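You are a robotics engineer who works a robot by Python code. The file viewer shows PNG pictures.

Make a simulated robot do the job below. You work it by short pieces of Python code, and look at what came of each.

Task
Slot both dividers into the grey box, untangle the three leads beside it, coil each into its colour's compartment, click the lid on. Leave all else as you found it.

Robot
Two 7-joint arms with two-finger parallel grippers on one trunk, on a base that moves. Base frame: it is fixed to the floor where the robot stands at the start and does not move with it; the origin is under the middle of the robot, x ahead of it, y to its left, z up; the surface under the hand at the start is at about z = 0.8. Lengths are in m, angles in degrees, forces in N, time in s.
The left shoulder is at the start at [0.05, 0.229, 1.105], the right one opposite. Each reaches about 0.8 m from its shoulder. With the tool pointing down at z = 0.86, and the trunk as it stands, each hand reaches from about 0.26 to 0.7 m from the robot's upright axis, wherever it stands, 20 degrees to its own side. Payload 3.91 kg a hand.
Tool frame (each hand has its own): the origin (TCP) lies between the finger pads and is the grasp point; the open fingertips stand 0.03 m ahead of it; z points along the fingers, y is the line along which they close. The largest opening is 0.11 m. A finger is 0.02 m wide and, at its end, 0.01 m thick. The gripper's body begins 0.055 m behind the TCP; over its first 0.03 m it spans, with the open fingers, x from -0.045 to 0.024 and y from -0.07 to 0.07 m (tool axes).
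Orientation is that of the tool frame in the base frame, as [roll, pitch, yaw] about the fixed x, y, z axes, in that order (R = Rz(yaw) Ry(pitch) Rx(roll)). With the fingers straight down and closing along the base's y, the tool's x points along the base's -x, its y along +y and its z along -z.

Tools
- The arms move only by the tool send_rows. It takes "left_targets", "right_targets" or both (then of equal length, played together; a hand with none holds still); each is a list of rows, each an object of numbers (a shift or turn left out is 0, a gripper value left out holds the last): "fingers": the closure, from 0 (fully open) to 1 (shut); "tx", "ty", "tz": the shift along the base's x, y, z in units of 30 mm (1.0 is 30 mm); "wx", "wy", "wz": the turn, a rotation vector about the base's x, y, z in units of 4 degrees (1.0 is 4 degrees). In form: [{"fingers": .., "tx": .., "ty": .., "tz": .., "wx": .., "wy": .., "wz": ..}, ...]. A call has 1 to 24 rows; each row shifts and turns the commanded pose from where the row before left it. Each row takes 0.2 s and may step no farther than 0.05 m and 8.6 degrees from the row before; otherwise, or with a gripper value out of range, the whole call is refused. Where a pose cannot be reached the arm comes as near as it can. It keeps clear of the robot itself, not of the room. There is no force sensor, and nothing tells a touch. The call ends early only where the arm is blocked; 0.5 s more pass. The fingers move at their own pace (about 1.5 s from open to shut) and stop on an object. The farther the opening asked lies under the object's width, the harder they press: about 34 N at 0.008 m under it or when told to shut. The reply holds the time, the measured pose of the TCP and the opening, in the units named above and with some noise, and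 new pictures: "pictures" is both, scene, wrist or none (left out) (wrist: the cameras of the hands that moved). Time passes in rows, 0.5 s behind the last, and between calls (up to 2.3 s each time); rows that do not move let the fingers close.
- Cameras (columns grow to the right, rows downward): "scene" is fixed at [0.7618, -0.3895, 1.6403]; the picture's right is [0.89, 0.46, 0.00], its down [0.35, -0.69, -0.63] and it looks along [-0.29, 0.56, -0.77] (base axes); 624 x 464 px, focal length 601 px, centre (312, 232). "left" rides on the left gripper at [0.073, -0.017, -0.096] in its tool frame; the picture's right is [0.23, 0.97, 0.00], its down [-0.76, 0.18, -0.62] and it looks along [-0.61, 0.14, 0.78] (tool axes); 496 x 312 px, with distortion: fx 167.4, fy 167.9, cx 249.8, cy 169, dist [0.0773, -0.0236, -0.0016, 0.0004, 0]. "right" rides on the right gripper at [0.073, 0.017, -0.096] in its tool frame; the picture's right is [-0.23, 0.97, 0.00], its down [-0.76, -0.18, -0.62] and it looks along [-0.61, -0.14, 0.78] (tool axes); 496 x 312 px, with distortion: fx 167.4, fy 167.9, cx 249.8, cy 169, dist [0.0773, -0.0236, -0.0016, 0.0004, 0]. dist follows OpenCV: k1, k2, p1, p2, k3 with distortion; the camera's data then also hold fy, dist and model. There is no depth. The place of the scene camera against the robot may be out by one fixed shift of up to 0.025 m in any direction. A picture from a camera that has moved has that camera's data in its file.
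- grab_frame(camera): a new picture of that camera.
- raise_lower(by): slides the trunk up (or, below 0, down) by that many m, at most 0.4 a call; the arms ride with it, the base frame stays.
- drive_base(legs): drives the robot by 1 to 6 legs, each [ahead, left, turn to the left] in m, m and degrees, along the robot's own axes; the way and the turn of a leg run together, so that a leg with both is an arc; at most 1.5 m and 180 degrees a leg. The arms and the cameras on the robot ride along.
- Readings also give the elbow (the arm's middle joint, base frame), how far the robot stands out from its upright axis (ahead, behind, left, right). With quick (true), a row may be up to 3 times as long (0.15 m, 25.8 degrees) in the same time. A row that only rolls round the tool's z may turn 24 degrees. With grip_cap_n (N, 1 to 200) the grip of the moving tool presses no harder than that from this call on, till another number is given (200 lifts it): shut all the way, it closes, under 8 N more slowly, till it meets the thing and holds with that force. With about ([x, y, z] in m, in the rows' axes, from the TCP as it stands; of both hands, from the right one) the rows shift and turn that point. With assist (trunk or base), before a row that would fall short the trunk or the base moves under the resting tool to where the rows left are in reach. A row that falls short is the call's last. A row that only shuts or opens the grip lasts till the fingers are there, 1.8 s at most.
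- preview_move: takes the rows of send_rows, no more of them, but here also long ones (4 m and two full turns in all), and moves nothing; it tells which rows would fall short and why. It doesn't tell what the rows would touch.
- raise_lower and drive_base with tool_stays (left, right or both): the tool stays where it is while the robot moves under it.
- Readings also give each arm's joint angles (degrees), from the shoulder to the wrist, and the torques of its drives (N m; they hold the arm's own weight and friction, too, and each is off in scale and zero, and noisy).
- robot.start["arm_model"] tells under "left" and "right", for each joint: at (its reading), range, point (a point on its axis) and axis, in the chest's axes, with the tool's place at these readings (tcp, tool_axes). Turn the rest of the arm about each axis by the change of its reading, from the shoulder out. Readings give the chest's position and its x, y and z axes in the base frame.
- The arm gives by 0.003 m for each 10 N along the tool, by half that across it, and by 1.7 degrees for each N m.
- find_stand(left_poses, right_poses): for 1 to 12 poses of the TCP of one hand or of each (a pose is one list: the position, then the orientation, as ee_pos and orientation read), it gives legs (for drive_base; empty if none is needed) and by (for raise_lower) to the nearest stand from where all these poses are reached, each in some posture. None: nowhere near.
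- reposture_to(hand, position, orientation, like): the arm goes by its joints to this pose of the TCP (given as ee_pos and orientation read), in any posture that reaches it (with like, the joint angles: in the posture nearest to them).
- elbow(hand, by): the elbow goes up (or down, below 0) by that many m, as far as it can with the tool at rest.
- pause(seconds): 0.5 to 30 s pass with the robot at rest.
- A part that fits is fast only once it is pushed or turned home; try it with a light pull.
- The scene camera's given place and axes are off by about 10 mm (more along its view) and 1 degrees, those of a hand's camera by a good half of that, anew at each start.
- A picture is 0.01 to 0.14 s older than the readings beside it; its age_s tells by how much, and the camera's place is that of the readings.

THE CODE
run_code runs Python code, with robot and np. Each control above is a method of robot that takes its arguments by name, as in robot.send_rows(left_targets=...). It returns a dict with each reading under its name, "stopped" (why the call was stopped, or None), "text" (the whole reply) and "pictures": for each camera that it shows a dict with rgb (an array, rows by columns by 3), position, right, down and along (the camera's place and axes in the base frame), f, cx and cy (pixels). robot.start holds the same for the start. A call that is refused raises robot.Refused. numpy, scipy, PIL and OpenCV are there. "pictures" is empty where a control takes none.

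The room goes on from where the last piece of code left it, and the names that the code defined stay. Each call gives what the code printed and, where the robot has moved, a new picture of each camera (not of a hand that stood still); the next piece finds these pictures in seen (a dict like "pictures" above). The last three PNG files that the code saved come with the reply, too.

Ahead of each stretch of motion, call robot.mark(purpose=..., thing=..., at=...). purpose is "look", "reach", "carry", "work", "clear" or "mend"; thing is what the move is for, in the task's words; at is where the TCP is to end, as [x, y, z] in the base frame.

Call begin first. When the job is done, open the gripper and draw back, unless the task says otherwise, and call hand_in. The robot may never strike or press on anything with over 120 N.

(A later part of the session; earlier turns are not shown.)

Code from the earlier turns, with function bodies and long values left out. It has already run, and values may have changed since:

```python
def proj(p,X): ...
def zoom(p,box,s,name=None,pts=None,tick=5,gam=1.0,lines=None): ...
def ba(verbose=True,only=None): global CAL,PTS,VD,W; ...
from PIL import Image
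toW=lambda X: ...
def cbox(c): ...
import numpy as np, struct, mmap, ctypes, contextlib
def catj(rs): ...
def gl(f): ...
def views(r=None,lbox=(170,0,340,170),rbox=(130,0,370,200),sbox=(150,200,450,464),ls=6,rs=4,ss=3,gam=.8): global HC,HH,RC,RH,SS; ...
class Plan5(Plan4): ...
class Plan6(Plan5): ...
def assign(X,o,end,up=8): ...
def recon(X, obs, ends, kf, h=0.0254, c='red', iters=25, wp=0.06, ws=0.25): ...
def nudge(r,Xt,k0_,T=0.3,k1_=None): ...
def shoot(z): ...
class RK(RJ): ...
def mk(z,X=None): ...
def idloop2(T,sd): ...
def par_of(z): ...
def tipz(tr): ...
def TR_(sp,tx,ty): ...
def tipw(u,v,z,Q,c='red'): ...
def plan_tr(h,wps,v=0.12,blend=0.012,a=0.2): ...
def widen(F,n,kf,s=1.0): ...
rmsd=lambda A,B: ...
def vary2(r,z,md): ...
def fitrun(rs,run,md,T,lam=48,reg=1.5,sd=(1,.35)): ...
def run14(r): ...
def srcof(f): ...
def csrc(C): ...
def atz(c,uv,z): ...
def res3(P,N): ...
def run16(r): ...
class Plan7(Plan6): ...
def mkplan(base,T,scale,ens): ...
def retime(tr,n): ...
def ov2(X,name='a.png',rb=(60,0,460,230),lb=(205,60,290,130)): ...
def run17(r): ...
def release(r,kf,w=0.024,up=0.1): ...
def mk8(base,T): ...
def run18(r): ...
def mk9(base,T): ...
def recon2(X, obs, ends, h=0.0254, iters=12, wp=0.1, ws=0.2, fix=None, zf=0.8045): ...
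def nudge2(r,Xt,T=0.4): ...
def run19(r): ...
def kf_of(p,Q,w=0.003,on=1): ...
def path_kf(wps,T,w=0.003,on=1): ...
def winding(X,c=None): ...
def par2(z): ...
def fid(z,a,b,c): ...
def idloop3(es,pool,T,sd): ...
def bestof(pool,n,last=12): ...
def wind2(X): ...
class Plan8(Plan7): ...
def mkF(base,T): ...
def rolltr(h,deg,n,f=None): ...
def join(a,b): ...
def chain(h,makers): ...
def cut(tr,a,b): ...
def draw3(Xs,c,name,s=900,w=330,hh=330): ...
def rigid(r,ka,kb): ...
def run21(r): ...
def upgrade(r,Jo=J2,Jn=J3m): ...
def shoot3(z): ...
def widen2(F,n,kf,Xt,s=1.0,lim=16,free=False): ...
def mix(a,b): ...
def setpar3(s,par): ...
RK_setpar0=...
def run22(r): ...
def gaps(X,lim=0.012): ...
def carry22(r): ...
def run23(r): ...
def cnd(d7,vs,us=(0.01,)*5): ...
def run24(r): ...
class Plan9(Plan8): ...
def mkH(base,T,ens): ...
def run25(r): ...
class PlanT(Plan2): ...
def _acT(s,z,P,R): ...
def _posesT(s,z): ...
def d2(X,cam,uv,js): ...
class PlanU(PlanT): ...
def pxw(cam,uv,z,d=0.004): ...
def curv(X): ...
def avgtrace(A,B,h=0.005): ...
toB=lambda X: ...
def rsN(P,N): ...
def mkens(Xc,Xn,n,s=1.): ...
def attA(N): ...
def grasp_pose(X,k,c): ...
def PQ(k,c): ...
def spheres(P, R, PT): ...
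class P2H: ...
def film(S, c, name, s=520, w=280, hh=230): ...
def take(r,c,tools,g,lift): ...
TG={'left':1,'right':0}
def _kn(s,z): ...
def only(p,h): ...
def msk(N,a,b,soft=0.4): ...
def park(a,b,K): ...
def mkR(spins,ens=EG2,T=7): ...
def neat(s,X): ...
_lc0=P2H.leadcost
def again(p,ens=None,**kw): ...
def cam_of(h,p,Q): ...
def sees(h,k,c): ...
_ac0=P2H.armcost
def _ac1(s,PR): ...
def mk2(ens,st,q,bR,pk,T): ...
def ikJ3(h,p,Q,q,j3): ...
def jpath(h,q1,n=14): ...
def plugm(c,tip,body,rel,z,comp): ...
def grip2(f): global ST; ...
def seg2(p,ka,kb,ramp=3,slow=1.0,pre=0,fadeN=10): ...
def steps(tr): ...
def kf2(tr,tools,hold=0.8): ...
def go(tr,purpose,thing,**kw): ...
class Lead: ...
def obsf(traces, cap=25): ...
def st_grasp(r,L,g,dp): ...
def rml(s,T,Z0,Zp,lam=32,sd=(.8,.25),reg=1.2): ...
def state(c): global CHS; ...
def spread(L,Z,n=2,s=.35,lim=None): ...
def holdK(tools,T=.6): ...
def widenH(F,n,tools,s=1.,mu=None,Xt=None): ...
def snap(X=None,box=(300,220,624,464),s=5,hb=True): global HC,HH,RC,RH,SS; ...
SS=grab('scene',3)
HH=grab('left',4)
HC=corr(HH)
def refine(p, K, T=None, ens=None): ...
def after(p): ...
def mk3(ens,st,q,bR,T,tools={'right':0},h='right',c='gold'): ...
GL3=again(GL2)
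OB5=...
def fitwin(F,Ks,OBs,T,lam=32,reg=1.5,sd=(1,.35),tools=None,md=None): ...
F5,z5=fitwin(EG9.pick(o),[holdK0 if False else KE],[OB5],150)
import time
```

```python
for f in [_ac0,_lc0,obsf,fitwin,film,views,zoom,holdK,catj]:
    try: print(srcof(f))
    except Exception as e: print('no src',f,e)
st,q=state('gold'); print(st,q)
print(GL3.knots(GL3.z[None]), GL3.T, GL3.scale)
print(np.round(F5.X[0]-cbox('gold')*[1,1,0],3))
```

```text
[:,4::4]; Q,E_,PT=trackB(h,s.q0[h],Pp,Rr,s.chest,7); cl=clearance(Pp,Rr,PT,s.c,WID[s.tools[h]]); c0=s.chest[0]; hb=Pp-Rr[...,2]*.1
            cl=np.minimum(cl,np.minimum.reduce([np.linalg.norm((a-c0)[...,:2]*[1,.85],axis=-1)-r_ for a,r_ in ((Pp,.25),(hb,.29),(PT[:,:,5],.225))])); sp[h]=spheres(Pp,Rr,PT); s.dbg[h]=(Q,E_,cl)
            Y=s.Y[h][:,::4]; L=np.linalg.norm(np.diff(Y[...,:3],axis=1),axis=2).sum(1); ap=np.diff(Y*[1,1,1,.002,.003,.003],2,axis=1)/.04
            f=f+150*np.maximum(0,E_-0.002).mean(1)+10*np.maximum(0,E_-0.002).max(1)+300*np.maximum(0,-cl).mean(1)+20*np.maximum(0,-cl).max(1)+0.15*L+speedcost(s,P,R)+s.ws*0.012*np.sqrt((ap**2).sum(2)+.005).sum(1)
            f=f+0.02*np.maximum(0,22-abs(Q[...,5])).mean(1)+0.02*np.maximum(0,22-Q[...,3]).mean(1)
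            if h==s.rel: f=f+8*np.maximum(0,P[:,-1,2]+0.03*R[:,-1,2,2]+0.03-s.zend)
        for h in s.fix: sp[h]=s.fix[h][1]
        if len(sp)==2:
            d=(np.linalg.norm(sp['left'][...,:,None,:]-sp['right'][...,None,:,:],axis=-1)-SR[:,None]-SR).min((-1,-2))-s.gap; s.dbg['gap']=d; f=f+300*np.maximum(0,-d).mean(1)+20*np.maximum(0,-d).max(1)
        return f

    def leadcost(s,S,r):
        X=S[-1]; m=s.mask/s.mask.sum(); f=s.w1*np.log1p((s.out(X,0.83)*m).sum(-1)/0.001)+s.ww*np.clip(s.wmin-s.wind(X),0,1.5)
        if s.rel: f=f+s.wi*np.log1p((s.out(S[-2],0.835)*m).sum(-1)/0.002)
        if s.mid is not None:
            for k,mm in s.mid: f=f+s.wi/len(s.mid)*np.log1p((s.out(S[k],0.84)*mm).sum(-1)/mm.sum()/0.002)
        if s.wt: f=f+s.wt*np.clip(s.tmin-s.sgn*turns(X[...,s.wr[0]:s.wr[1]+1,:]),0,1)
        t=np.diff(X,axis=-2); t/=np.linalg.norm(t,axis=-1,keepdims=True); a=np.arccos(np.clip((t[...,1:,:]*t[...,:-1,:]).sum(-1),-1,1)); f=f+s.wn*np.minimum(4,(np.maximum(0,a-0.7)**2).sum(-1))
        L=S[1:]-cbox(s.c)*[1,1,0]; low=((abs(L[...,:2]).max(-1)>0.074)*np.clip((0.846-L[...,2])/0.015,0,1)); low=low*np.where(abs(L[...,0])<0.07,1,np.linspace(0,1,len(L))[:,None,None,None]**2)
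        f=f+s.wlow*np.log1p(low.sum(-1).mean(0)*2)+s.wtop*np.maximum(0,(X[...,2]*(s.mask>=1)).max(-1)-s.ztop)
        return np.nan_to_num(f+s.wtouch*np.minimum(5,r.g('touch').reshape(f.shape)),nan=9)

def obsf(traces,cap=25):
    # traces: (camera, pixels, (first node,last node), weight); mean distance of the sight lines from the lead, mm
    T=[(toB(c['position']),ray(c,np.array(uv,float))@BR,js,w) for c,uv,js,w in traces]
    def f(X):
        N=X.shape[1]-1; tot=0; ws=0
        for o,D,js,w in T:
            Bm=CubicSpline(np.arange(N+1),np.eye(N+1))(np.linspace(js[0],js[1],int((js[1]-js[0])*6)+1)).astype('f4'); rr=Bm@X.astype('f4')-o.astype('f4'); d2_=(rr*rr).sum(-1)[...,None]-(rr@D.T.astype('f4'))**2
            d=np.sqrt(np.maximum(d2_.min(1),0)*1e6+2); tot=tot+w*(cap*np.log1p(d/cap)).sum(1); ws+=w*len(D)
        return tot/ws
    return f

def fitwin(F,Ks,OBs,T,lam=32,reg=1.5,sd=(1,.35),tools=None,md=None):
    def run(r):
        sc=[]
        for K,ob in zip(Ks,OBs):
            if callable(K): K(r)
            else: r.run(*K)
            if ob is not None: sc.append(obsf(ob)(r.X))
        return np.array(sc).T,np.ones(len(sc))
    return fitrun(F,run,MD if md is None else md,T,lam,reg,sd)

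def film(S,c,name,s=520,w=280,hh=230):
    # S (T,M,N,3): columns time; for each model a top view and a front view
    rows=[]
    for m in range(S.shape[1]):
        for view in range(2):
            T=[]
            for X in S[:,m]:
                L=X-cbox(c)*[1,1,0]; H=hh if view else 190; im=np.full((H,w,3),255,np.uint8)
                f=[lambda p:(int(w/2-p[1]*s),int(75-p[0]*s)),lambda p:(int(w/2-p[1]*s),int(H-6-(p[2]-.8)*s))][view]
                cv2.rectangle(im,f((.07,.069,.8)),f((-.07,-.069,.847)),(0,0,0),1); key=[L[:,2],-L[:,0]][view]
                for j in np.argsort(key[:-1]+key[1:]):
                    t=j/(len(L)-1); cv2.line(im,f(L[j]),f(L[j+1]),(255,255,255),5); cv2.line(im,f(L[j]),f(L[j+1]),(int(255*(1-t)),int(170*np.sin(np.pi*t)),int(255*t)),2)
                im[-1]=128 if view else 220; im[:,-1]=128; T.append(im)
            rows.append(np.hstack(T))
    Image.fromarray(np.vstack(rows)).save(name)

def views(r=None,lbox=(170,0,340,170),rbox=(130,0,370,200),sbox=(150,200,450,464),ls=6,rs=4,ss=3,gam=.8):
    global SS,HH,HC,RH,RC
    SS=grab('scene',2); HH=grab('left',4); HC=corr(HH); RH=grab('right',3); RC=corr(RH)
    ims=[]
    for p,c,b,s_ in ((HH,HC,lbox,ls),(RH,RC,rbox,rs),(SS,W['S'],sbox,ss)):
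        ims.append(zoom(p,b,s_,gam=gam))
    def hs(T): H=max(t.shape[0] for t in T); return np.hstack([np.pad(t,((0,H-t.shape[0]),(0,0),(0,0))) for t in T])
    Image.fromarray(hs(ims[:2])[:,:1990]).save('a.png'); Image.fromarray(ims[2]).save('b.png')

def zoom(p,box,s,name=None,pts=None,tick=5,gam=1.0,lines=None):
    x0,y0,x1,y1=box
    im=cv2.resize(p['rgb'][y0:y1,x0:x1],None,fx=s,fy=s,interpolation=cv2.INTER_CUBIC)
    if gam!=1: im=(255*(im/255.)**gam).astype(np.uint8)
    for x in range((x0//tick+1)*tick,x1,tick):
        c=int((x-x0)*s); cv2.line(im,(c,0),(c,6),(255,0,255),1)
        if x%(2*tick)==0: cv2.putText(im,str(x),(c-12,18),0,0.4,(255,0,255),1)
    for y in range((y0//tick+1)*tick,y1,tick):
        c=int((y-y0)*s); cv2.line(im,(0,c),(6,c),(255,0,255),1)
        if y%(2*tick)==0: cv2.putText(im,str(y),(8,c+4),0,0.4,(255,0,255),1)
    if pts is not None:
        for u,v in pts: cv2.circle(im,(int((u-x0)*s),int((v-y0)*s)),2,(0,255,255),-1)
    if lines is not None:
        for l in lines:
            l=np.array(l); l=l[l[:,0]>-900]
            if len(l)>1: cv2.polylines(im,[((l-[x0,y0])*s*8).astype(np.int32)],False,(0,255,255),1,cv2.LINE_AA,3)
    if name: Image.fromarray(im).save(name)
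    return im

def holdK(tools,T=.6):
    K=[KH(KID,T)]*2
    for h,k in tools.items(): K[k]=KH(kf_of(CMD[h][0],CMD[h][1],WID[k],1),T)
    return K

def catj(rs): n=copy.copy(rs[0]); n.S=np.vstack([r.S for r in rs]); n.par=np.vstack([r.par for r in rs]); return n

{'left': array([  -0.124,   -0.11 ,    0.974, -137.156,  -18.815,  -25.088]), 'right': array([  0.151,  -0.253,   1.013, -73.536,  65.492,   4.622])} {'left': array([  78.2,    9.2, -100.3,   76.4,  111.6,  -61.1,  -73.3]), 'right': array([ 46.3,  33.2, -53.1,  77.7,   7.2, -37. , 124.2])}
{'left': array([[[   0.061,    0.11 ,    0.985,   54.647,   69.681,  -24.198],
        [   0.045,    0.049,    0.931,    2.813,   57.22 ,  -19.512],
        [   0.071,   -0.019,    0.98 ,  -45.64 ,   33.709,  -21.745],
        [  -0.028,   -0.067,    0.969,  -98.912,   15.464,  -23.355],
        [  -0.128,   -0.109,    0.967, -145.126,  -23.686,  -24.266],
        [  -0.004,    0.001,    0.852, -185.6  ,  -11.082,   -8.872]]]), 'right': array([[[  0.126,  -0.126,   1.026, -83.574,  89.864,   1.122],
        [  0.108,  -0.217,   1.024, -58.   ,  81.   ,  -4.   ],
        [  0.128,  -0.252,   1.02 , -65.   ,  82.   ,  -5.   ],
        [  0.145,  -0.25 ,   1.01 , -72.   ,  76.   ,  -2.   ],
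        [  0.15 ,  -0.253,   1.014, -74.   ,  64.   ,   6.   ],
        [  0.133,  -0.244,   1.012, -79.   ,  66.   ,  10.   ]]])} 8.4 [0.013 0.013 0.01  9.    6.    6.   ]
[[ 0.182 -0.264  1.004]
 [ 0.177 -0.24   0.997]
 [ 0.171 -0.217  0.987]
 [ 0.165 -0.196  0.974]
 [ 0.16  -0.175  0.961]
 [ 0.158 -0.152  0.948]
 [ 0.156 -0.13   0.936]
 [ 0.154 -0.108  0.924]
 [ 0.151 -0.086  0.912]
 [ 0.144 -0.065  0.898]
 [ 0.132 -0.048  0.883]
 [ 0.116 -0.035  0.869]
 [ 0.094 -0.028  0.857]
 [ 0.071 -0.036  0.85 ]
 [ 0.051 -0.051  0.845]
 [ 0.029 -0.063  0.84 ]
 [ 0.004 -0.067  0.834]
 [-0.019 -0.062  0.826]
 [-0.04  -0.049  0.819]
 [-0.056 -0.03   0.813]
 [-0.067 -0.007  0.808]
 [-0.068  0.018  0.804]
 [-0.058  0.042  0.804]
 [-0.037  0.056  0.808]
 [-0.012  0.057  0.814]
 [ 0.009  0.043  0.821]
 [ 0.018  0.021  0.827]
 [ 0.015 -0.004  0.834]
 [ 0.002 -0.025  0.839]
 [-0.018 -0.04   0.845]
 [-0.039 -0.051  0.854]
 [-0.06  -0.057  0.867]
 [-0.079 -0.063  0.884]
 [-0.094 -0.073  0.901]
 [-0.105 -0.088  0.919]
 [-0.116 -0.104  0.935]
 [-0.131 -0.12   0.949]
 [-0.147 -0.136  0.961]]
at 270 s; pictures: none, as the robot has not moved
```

```python
E6=widenH(F5,32,TG,0.7,(0.8,1.6))
sc=obsf(OB5)(E6.X); print(np.sort(sc).round(1))
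E6=E6.pick(np.argsort(sc)[:24])
def mkL(ens,st,q,bL,bR,T):
    p=P2H(ens,'gold',TG,st,q,{'left':np.array(bL,float),'right':np.array(bR,float)},T,np.array([.015,.015,.012,12,7,7]),'left')
    p.mask=msk(37,17,37); p.wr=(16,37); p.wmin=1.35; p.wt=.5; p.tmin=1.25; p.wtop=8; p.wneat=3; p.wn=.5; p.wi=.6; return p
sL=st['left']; sR=st['right']
cands=[]
for bL in ([[-0.125,-0.07,0.96,-160,-24,-22],[-0.07,-0.01,0.91,-178,-20,-14],[-0.004,0.001,0.852,-186,-11,-9]],
           [[-0.135,-0.04,0.96,-175,-24,-15],[-0.07,0.04,0.92,-215,-20,0],[0.0,0.02,0.852,-250,-11,0]]):
    p=only(mkL(E6,st,q,bL,[sR,sR,sR],3.6),'left'); p.show(); p.opt(50,lam=48,sub=3); cands.append(p)
film(np.stack([c.S[:,0,0] for c in cands]+[c.S[:,0,1] for c in cands],1),'gold','a.png')
```

```text
[2.4 2.4 2.5 2.6 2.6 2.6 2.7 2.7 2.7 2.8 2.9 3.  3.  3.  3.  3.1 3.1 3.1 3.2 3.2 3.2 3.2 3.4 3.4 3.4 3.5 3.5 3.6 3.7 3.7 3.7 3.8]
f 1.71 arm 0.07 out [0 2 0 5 2 2 2 0 0 8 4 0 0 5 0 0 1 4 0 5 0 0 3 0] wind [1.3 1.3 1.3 1.2 1.3 1.3 1.4 1.2 1.3 0.7 1.1 1.3] turn [1.1 1.2 1.1 1.  1.1 1.1 1.2 1.2 1.2 1.1 1.1 1.1]
left E 0.0002 cl 0.007 qend [  67.   -1.  -96.   32.   97.  -72. -149.]
[[  -0.124   -0.11     0.974 -137.     -19.     -25.   ]
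 [  -0.125   -0.07     0.96  -160.     -24.     -22.   ]
 [  -0.07    -0.01     0.91  -178.     -20.     -14.   ]
 [  -0.004    0.001    0.852 -186.     -11.      -9.   ]]
right E 0.0000 cl 0.050 qend [ 43.  31. -47.  78.   8. -37. 118.]
[[  0.151  -0.253   1.013 -74.     65.      5.   ]
 [  0.151  -0.253   1.013 -74.     65.      5.   ]
 [  0.151  -0.253   1.013 -74.     65.      5.   ]
 [  0.151  -0.253   1.013 -74.     65.      5.   ]]
gap 0.023
it 43 med 1.86 -> 0.45
f 0.41 arm 0.11 out [0 0 0 0 0 0 0 0 0 0 0 0 0 0 0 0 0 0 0 0 0 0 0 0] wind [1.4 1.4 1.4 1.4 1.4 1.4 1.4 1.4 1.4 1.3 1.4 1.4] turn [1.2 1.2 1.2 1.2 1.2 1.2 1.2 1.2 1.2 1.2 1.2 1.2]
left E 0.0005 cl 0.007 qend [  67.   -4.  -97.   26.   97.  -75. -149.]
[[  -0.124   -0.11     0.974 -137.     -19.     -25.   ]
 [  -0.103   -0.054    0.962 -161.     -26.     -20.   ]
 [  -0.13     0.036    0.947 -187.     -31.      -7.   ]
 [  -0.001    0.013    0.852 -183.     -13.      -6.   ]]
right E 0.0000 cl 0.050 qend [ 43.  31. -47.  78.   8. -37. 118.]
[[  0.151  -0.253   1.013 -74.     65.      5.   ]
 [  0.151  -0.253   1.013 -74.     65.      5.   ]
 [  0.151  -0.253   1.013 -74.     65.      5.   ]
 [  0.151  -0.253   1.013 -74.     65.      5.   ]]
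gap 0.02
f 5.73 arm 4.67 out [0 0 0 0 0 0 0 0 0 0 0 3 0 0 0 0 0 0 0 0 4 0 0 0] wind [1.5 1.2 1.  1.4 1.4 1.4 1.4 1.3 1.4 1.3 1.4 1. ] turn [1.2 1.2 1.2 1.2 1.2 1.2 1.2 1.2 1.2 1.2 1.2 1.2]
left E 0.1041 cl 0.005 qend [  83.    9. -124.   68.   93.  -57. -165.]
[[  -0.124   -0.11     0.974 -137.     -19.     -25.   ]
 [  -0.135   -0.04     0.96  -175.     -24.     -15.   ]
 [  -0.07     0.04     0.92  -215.     -20.       0.   ]
 [   0.       0.02     0.852 -250.     -11.       0.   ]]
right E 0.0000 cl 0.050 qend [ 43.  31. -47.  78.   8. -37. 118.]
[[  0.151  -0.253   1.013 -74.     65.      5.   ]
 [  0.151  -0.253   1.013 -74.     65.      5.   ]
 [  0.151  -0.253   1.013 -74.     65.      5.   ]
 [  0.151  -0.253   1.013 -74.     65.      5.   ]]
gap 0.024
it 43 med 4.32 -> 0.44
f 0.78 arm 0.10 out [0 0 0 0 2 0 0 0 0 8 0 0 0 0 0 0 0 0 0 0 0 0 0 0] wind [1.3 1.3 1.3 1.3 1.3 1.3 1.4 1.3 1.3 0.4 1.3 1.4] turn [1.1 1.1 1.2 1.1 1.1 1.2 1.2 1.2 1.2 1.  1.2 1.2]
left E 0.0002 cl 0.008 qend [  68.   -1. -100.   35.   97.  -74. -146.]
[[  -0.124   -0.11     0.974 -137.     -19.     -25.   ]
 [  -0.12     0.003    0.957 -167.     -27.      -7.   ]
 [  -0.092    0.061    0.946 -187.     -33.      -4.   ]
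 [  -0.018    0.007    0.852 -186.     -13.      -5.   ]]
right E 0.0000 cl 0.050 qend [ 43.  31. -47.  78.   8. -37. 118.]
[[  0.151  -0.253   1.013 -74.     65.      5.   ]
 [  0.151  -0.253   1.013 -74.     65.      5.   ]
 [  0.151  -0.253   1.013 -74.     65.      5.   ]
 [  0.151  -0.253   1.013 -74.     65.      5.   ]]
gap 0.024
at 270 s; pictures: a.png
```

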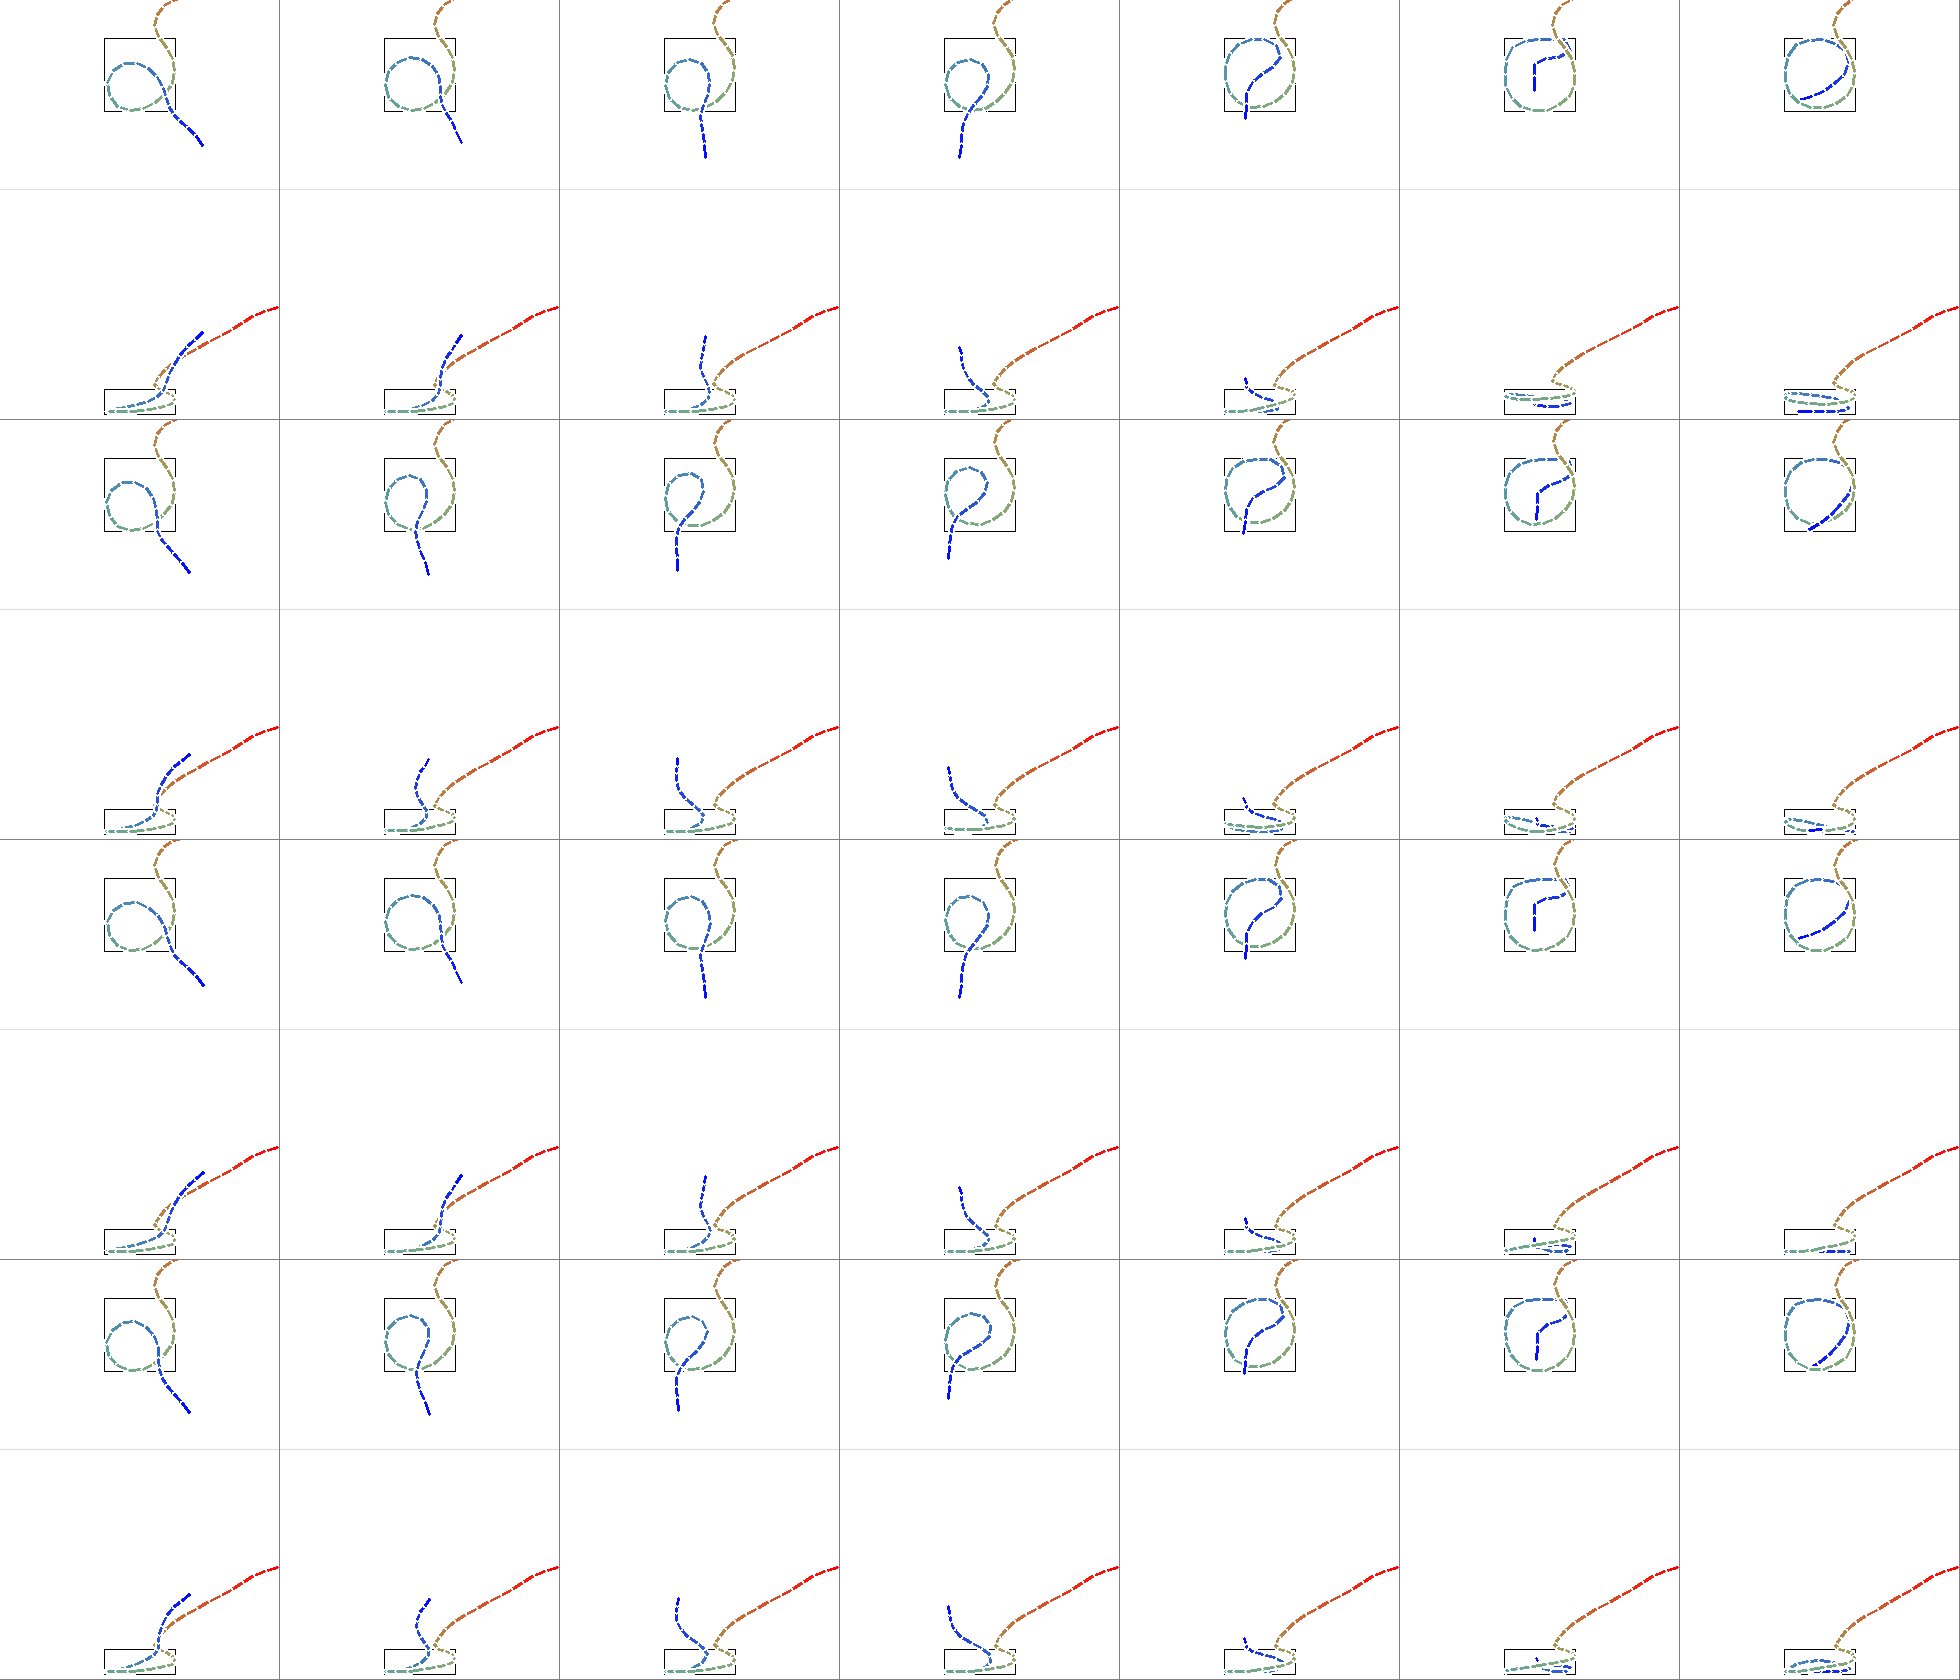

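```python
GL4=cands[0]
tr=seg2(GL4,0,54); tr={'left':tr['left']}
K6=kf2(tr,TG)
ok=go(tr,'carry','gold lead: lay its USB end round in the gold compartment'); print(ok)
E7=E6.pick(range(len(E6.S))); E7.run(*K6)
snap(E7.X)
Image.fromarray(np.hstack([zoom(HH,(130,0,380,200),4,gam=.8,lines=[proj(HC,toW(x)) for x in E7.X[:4]]),zoom(HH,(130,0,375,200),4,gam=.8)])).save('c.png')
```

```text
15 rows: every row is in reach
{'left': (np.float64(0.023), np.float64(6.1), 15)}
t 273.2 stopped None
left [0.6362, 0.0088, 0.9173] [173.4, 25.9, -10.1] open 0.0149 err mm [ 0.4 -0.2  0.4] deg [-0.1 -0.1 -0. ]
   J [74.2, 15.8, -101.2, 66.2, 105.7, -83.0, -135.0] T [15.41, 0.2, 5.54, 0.72, 0.23, -0.16, 0.05] elb [0.5618, 0.2468, 1.1908]
True
at 273 s; pictures: scene, left, a.png, b.png, c.png
```

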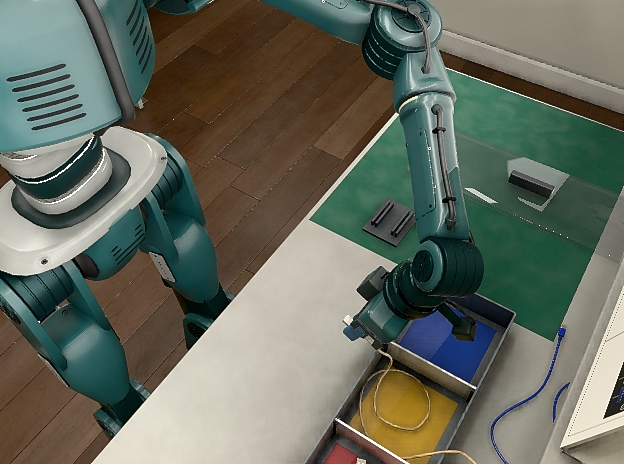

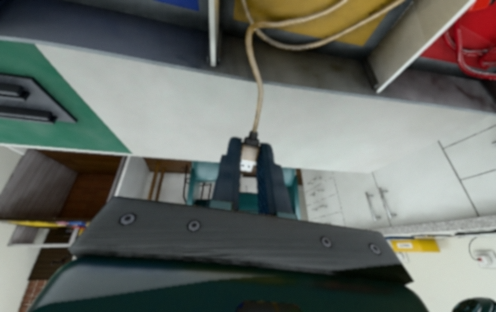

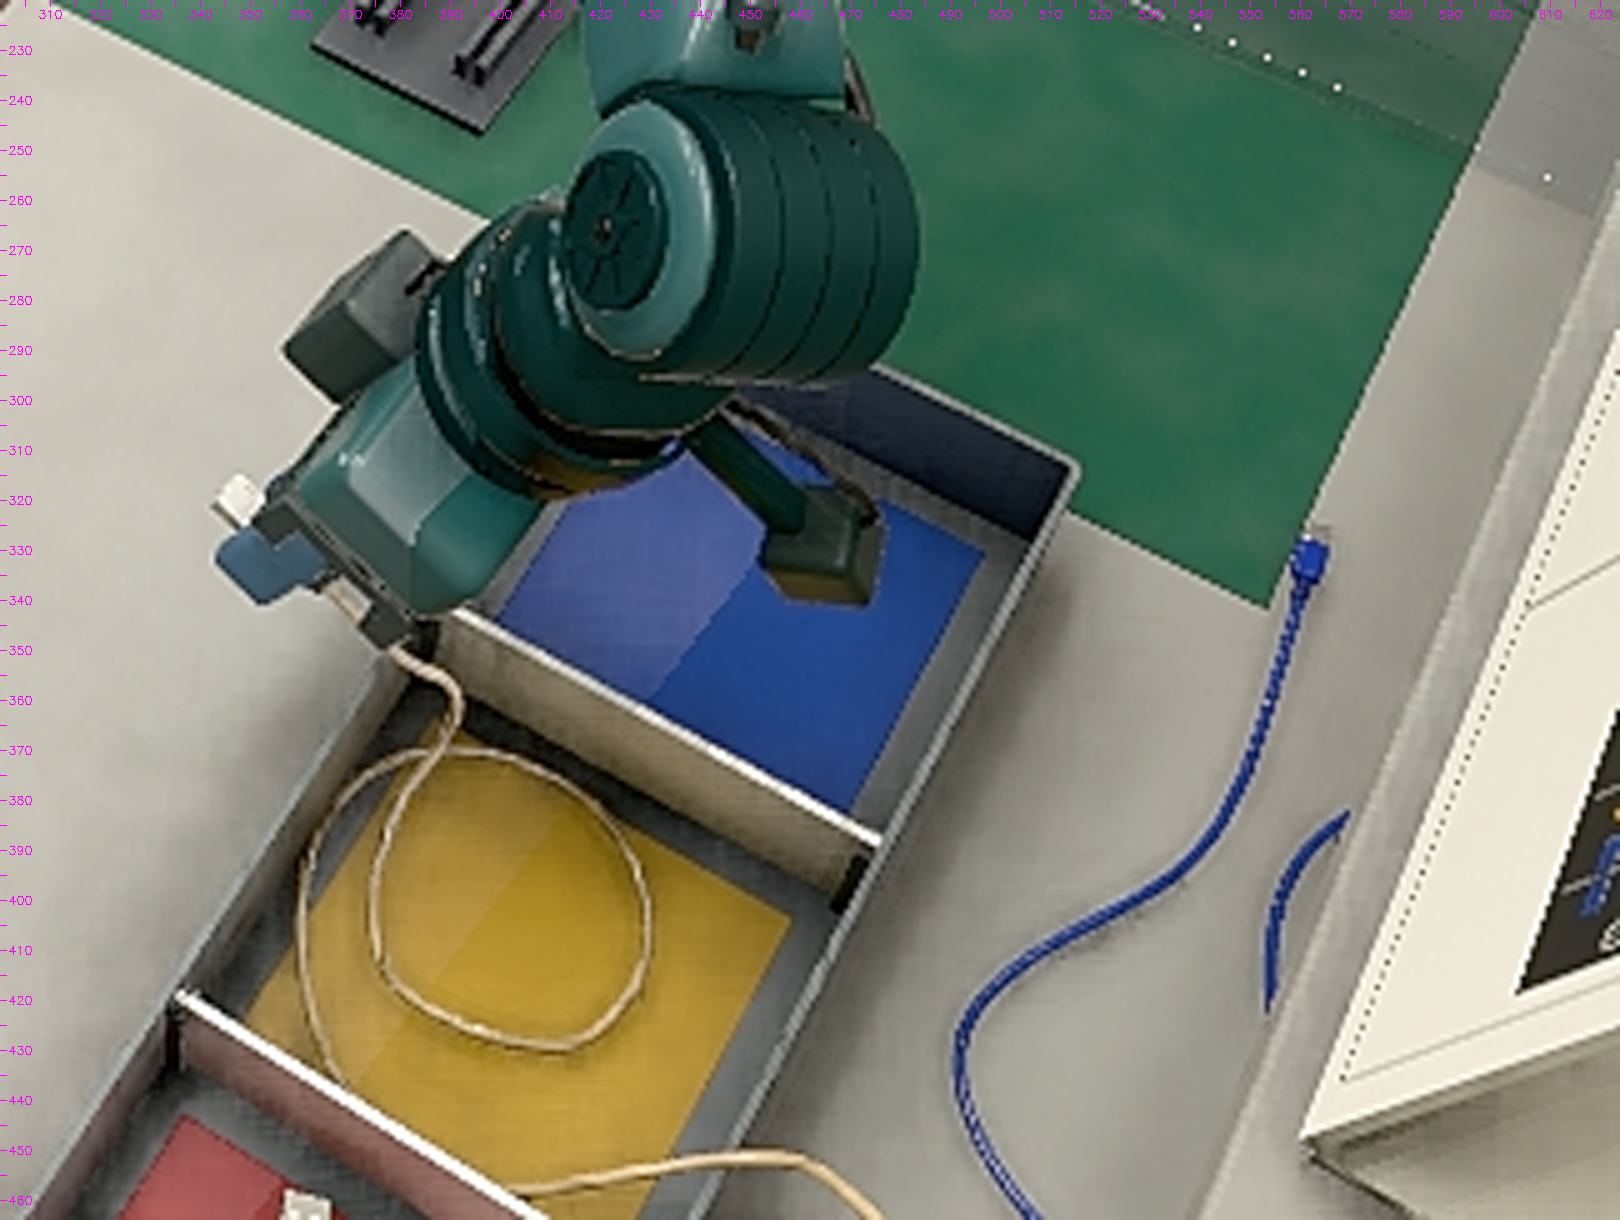

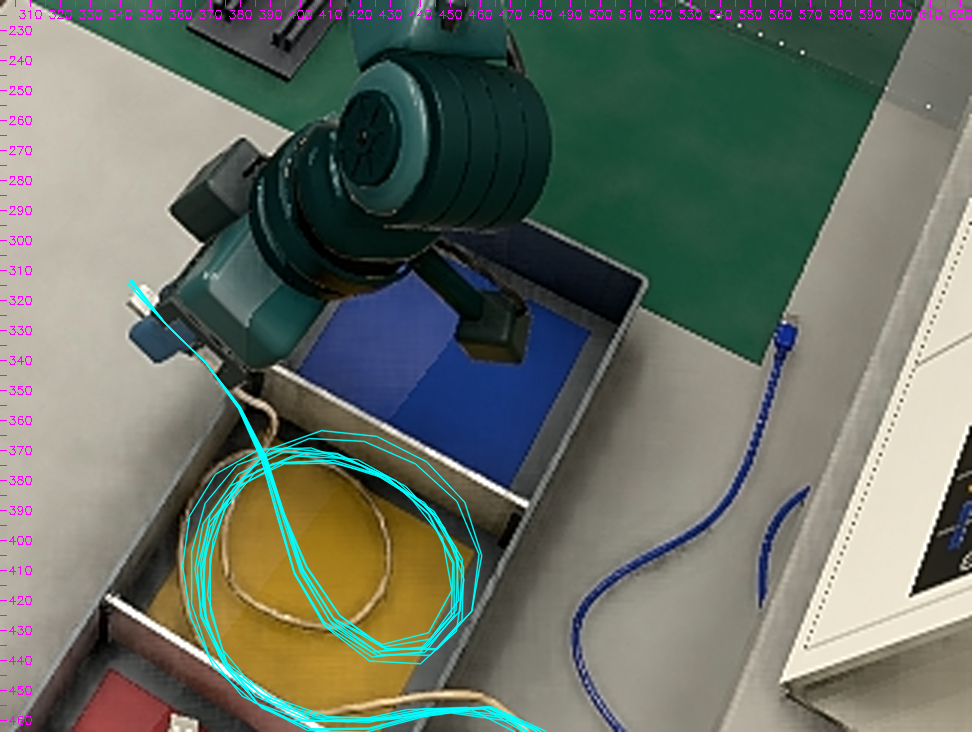

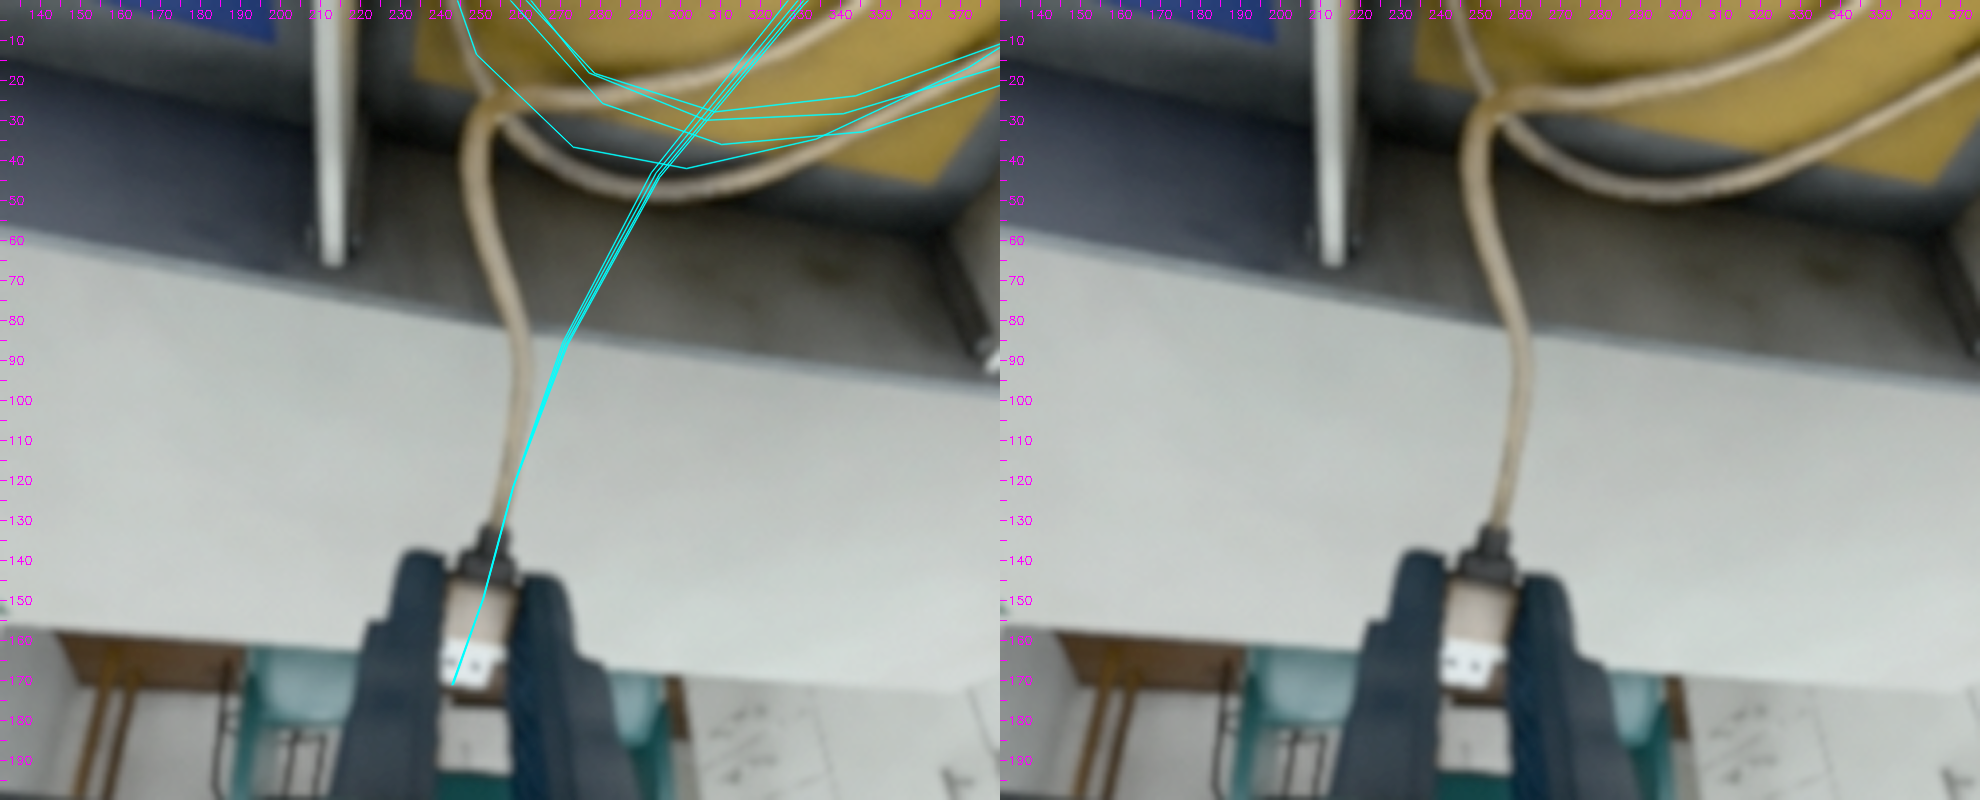

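```python
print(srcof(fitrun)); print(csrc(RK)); print(F5.par.round(5)); print([ (len(o[1]),o[2],o[3]) for o in OB5])
sA=[(378,350),(386,354.4),(391,358),(392,363),(389,370),(382,380),(376,392),(374.6,404),(377,414),(384,421),(396,426),(412,429.4)]
sB=[(420,425.6),(428,415),(429.6,404),(426,390),(418,379),(404,372),(390,370)]
sC=[(378,373),(368,381),(361.6,394),(360,408),(362.4,424),(369,437),(406,458.6),(428,454.4),(450,451.4),(462,452.4),(476,463)]
hA=[(254.3,130),(258.3,112.5),(260.5,92.5),(257.5,77.5),(251.8,60),(248.8,42.5),(250,30),(257.5,25),(280,24.3),(305,20),(327.5,11.3),(345,2)]
hB=[(245,2.5),(251.3,20),(260,35),(275,44.5),(295,48),(320,43.8),(347.5,31.3),(373.8,17.5)]
OB6=[(W['S'],sA,(25,37),1),(W['S'],sB,(20,29),1),(W['S'],sC,(8,23),1),(HC,hA,(27,37),1),(HC,hB,(15,26),1)]
print(obsf(OB6)(E7.X).round(1))
```

```text
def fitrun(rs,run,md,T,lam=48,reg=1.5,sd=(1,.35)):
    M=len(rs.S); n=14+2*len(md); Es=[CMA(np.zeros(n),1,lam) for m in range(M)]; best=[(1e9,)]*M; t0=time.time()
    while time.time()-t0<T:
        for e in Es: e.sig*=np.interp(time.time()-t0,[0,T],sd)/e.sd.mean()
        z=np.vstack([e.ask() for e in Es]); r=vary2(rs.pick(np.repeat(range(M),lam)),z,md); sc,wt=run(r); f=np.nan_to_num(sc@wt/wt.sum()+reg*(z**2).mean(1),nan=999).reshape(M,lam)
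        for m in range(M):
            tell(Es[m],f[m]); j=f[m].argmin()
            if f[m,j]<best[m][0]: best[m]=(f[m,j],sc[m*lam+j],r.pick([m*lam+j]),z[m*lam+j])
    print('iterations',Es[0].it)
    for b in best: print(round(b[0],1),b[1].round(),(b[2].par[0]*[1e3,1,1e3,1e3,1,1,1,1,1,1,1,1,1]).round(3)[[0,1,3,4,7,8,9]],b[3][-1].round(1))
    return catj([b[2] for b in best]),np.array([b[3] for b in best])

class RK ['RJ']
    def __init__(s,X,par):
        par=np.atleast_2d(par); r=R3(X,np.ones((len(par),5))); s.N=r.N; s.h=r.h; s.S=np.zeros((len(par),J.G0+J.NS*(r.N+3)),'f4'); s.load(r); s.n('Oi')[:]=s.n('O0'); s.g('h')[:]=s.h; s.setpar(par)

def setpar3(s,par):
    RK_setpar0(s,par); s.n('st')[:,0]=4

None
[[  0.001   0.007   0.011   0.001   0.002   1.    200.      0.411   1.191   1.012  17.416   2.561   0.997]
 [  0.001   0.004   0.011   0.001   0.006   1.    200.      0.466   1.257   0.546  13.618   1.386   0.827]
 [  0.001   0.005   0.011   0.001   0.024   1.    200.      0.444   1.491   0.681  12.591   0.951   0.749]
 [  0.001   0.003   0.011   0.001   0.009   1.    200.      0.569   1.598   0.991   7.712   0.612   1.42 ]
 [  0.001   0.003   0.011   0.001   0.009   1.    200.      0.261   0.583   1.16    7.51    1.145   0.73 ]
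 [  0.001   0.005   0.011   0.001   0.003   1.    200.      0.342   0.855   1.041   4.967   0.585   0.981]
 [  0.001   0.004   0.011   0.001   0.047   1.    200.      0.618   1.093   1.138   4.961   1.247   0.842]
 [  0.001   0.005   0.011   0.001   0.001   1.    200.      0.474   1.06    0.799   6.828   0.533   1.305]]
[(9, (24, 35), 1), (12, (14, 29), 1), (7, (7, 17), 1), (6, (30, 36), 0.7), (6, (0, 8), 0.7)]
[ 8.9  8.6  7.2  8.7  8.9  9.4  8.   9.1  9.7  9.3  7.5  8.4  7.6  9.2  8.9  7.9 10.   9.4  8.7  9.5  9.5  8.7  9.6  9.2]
at 273 s; pictures: none, as the robot has not moved
```

```python
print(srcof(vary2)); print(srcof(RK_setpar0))
t0=time.time()
F6,Z6=fitwin(F5.pick([0,1,2,3,5,6]),[holdK if False else KH5 if 'KH5' in globals() else [a[:1].repeat(10,0) for a in K6],K6],[OB5,OB6],100,lam=32,reg=0.8,sd=(1.3,.4))
print(time.time()-t0)
Image.fromarray(np.hstack([zoom(SS,(320,300,500,464),5,lines=[proj(W['S'],toW(x)) for x in F6.X]),zoom(HH,(130,0,380,205),4,gam=.8,lines=[proj(HC,toW(x)) for x in F6.X])])).save('c.png')
```

```text
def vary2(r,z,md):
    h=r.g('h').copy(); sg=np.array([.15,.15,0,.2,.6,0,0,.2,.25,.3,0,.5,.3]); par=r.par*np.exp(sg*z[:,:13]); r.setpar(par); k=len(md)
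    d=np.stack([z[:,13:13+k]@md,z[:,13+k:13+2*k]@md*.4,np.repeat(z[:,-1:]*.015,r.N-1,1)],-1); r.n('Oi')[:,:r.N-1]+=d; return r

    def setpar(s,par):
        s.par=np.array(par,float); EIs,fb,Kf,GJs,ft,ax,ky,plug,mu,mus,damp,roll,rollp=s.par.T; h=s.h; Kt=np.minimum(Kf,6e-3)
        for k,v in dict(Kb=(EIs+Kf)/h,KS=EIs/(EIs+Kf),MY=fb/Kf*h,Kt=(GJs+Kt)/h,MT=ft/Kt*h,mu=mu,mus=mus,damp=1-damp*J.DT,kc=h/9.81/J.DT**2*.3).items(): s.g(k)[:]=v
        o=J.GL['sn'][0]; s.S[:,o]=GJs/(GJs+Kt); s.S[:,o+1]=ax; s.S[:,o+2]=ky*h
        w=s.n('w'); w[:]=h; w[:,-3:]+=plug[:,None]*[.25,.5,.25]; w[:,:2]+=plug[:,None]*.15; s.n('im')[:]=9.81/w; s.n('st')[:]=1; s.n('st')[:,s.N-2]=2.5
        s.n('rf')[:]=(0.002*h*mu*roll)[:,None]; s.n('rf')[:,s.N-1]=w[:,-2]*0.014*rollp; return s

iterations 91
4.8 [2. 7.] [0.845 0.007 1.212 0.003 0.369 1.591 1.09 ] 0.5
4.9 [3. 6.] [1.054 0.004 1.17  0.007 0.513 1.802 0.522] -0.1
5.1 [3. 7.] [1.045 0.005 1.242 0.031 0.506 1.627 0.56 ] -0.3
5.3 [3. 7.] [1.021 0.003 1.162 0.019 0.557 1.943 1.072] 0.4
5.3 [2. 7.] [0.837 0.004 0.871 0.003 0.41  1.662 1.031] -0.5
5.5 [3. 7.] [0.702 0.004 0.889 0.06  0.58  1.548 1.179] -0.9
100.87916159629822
at 273 s; pictures: c.png
```

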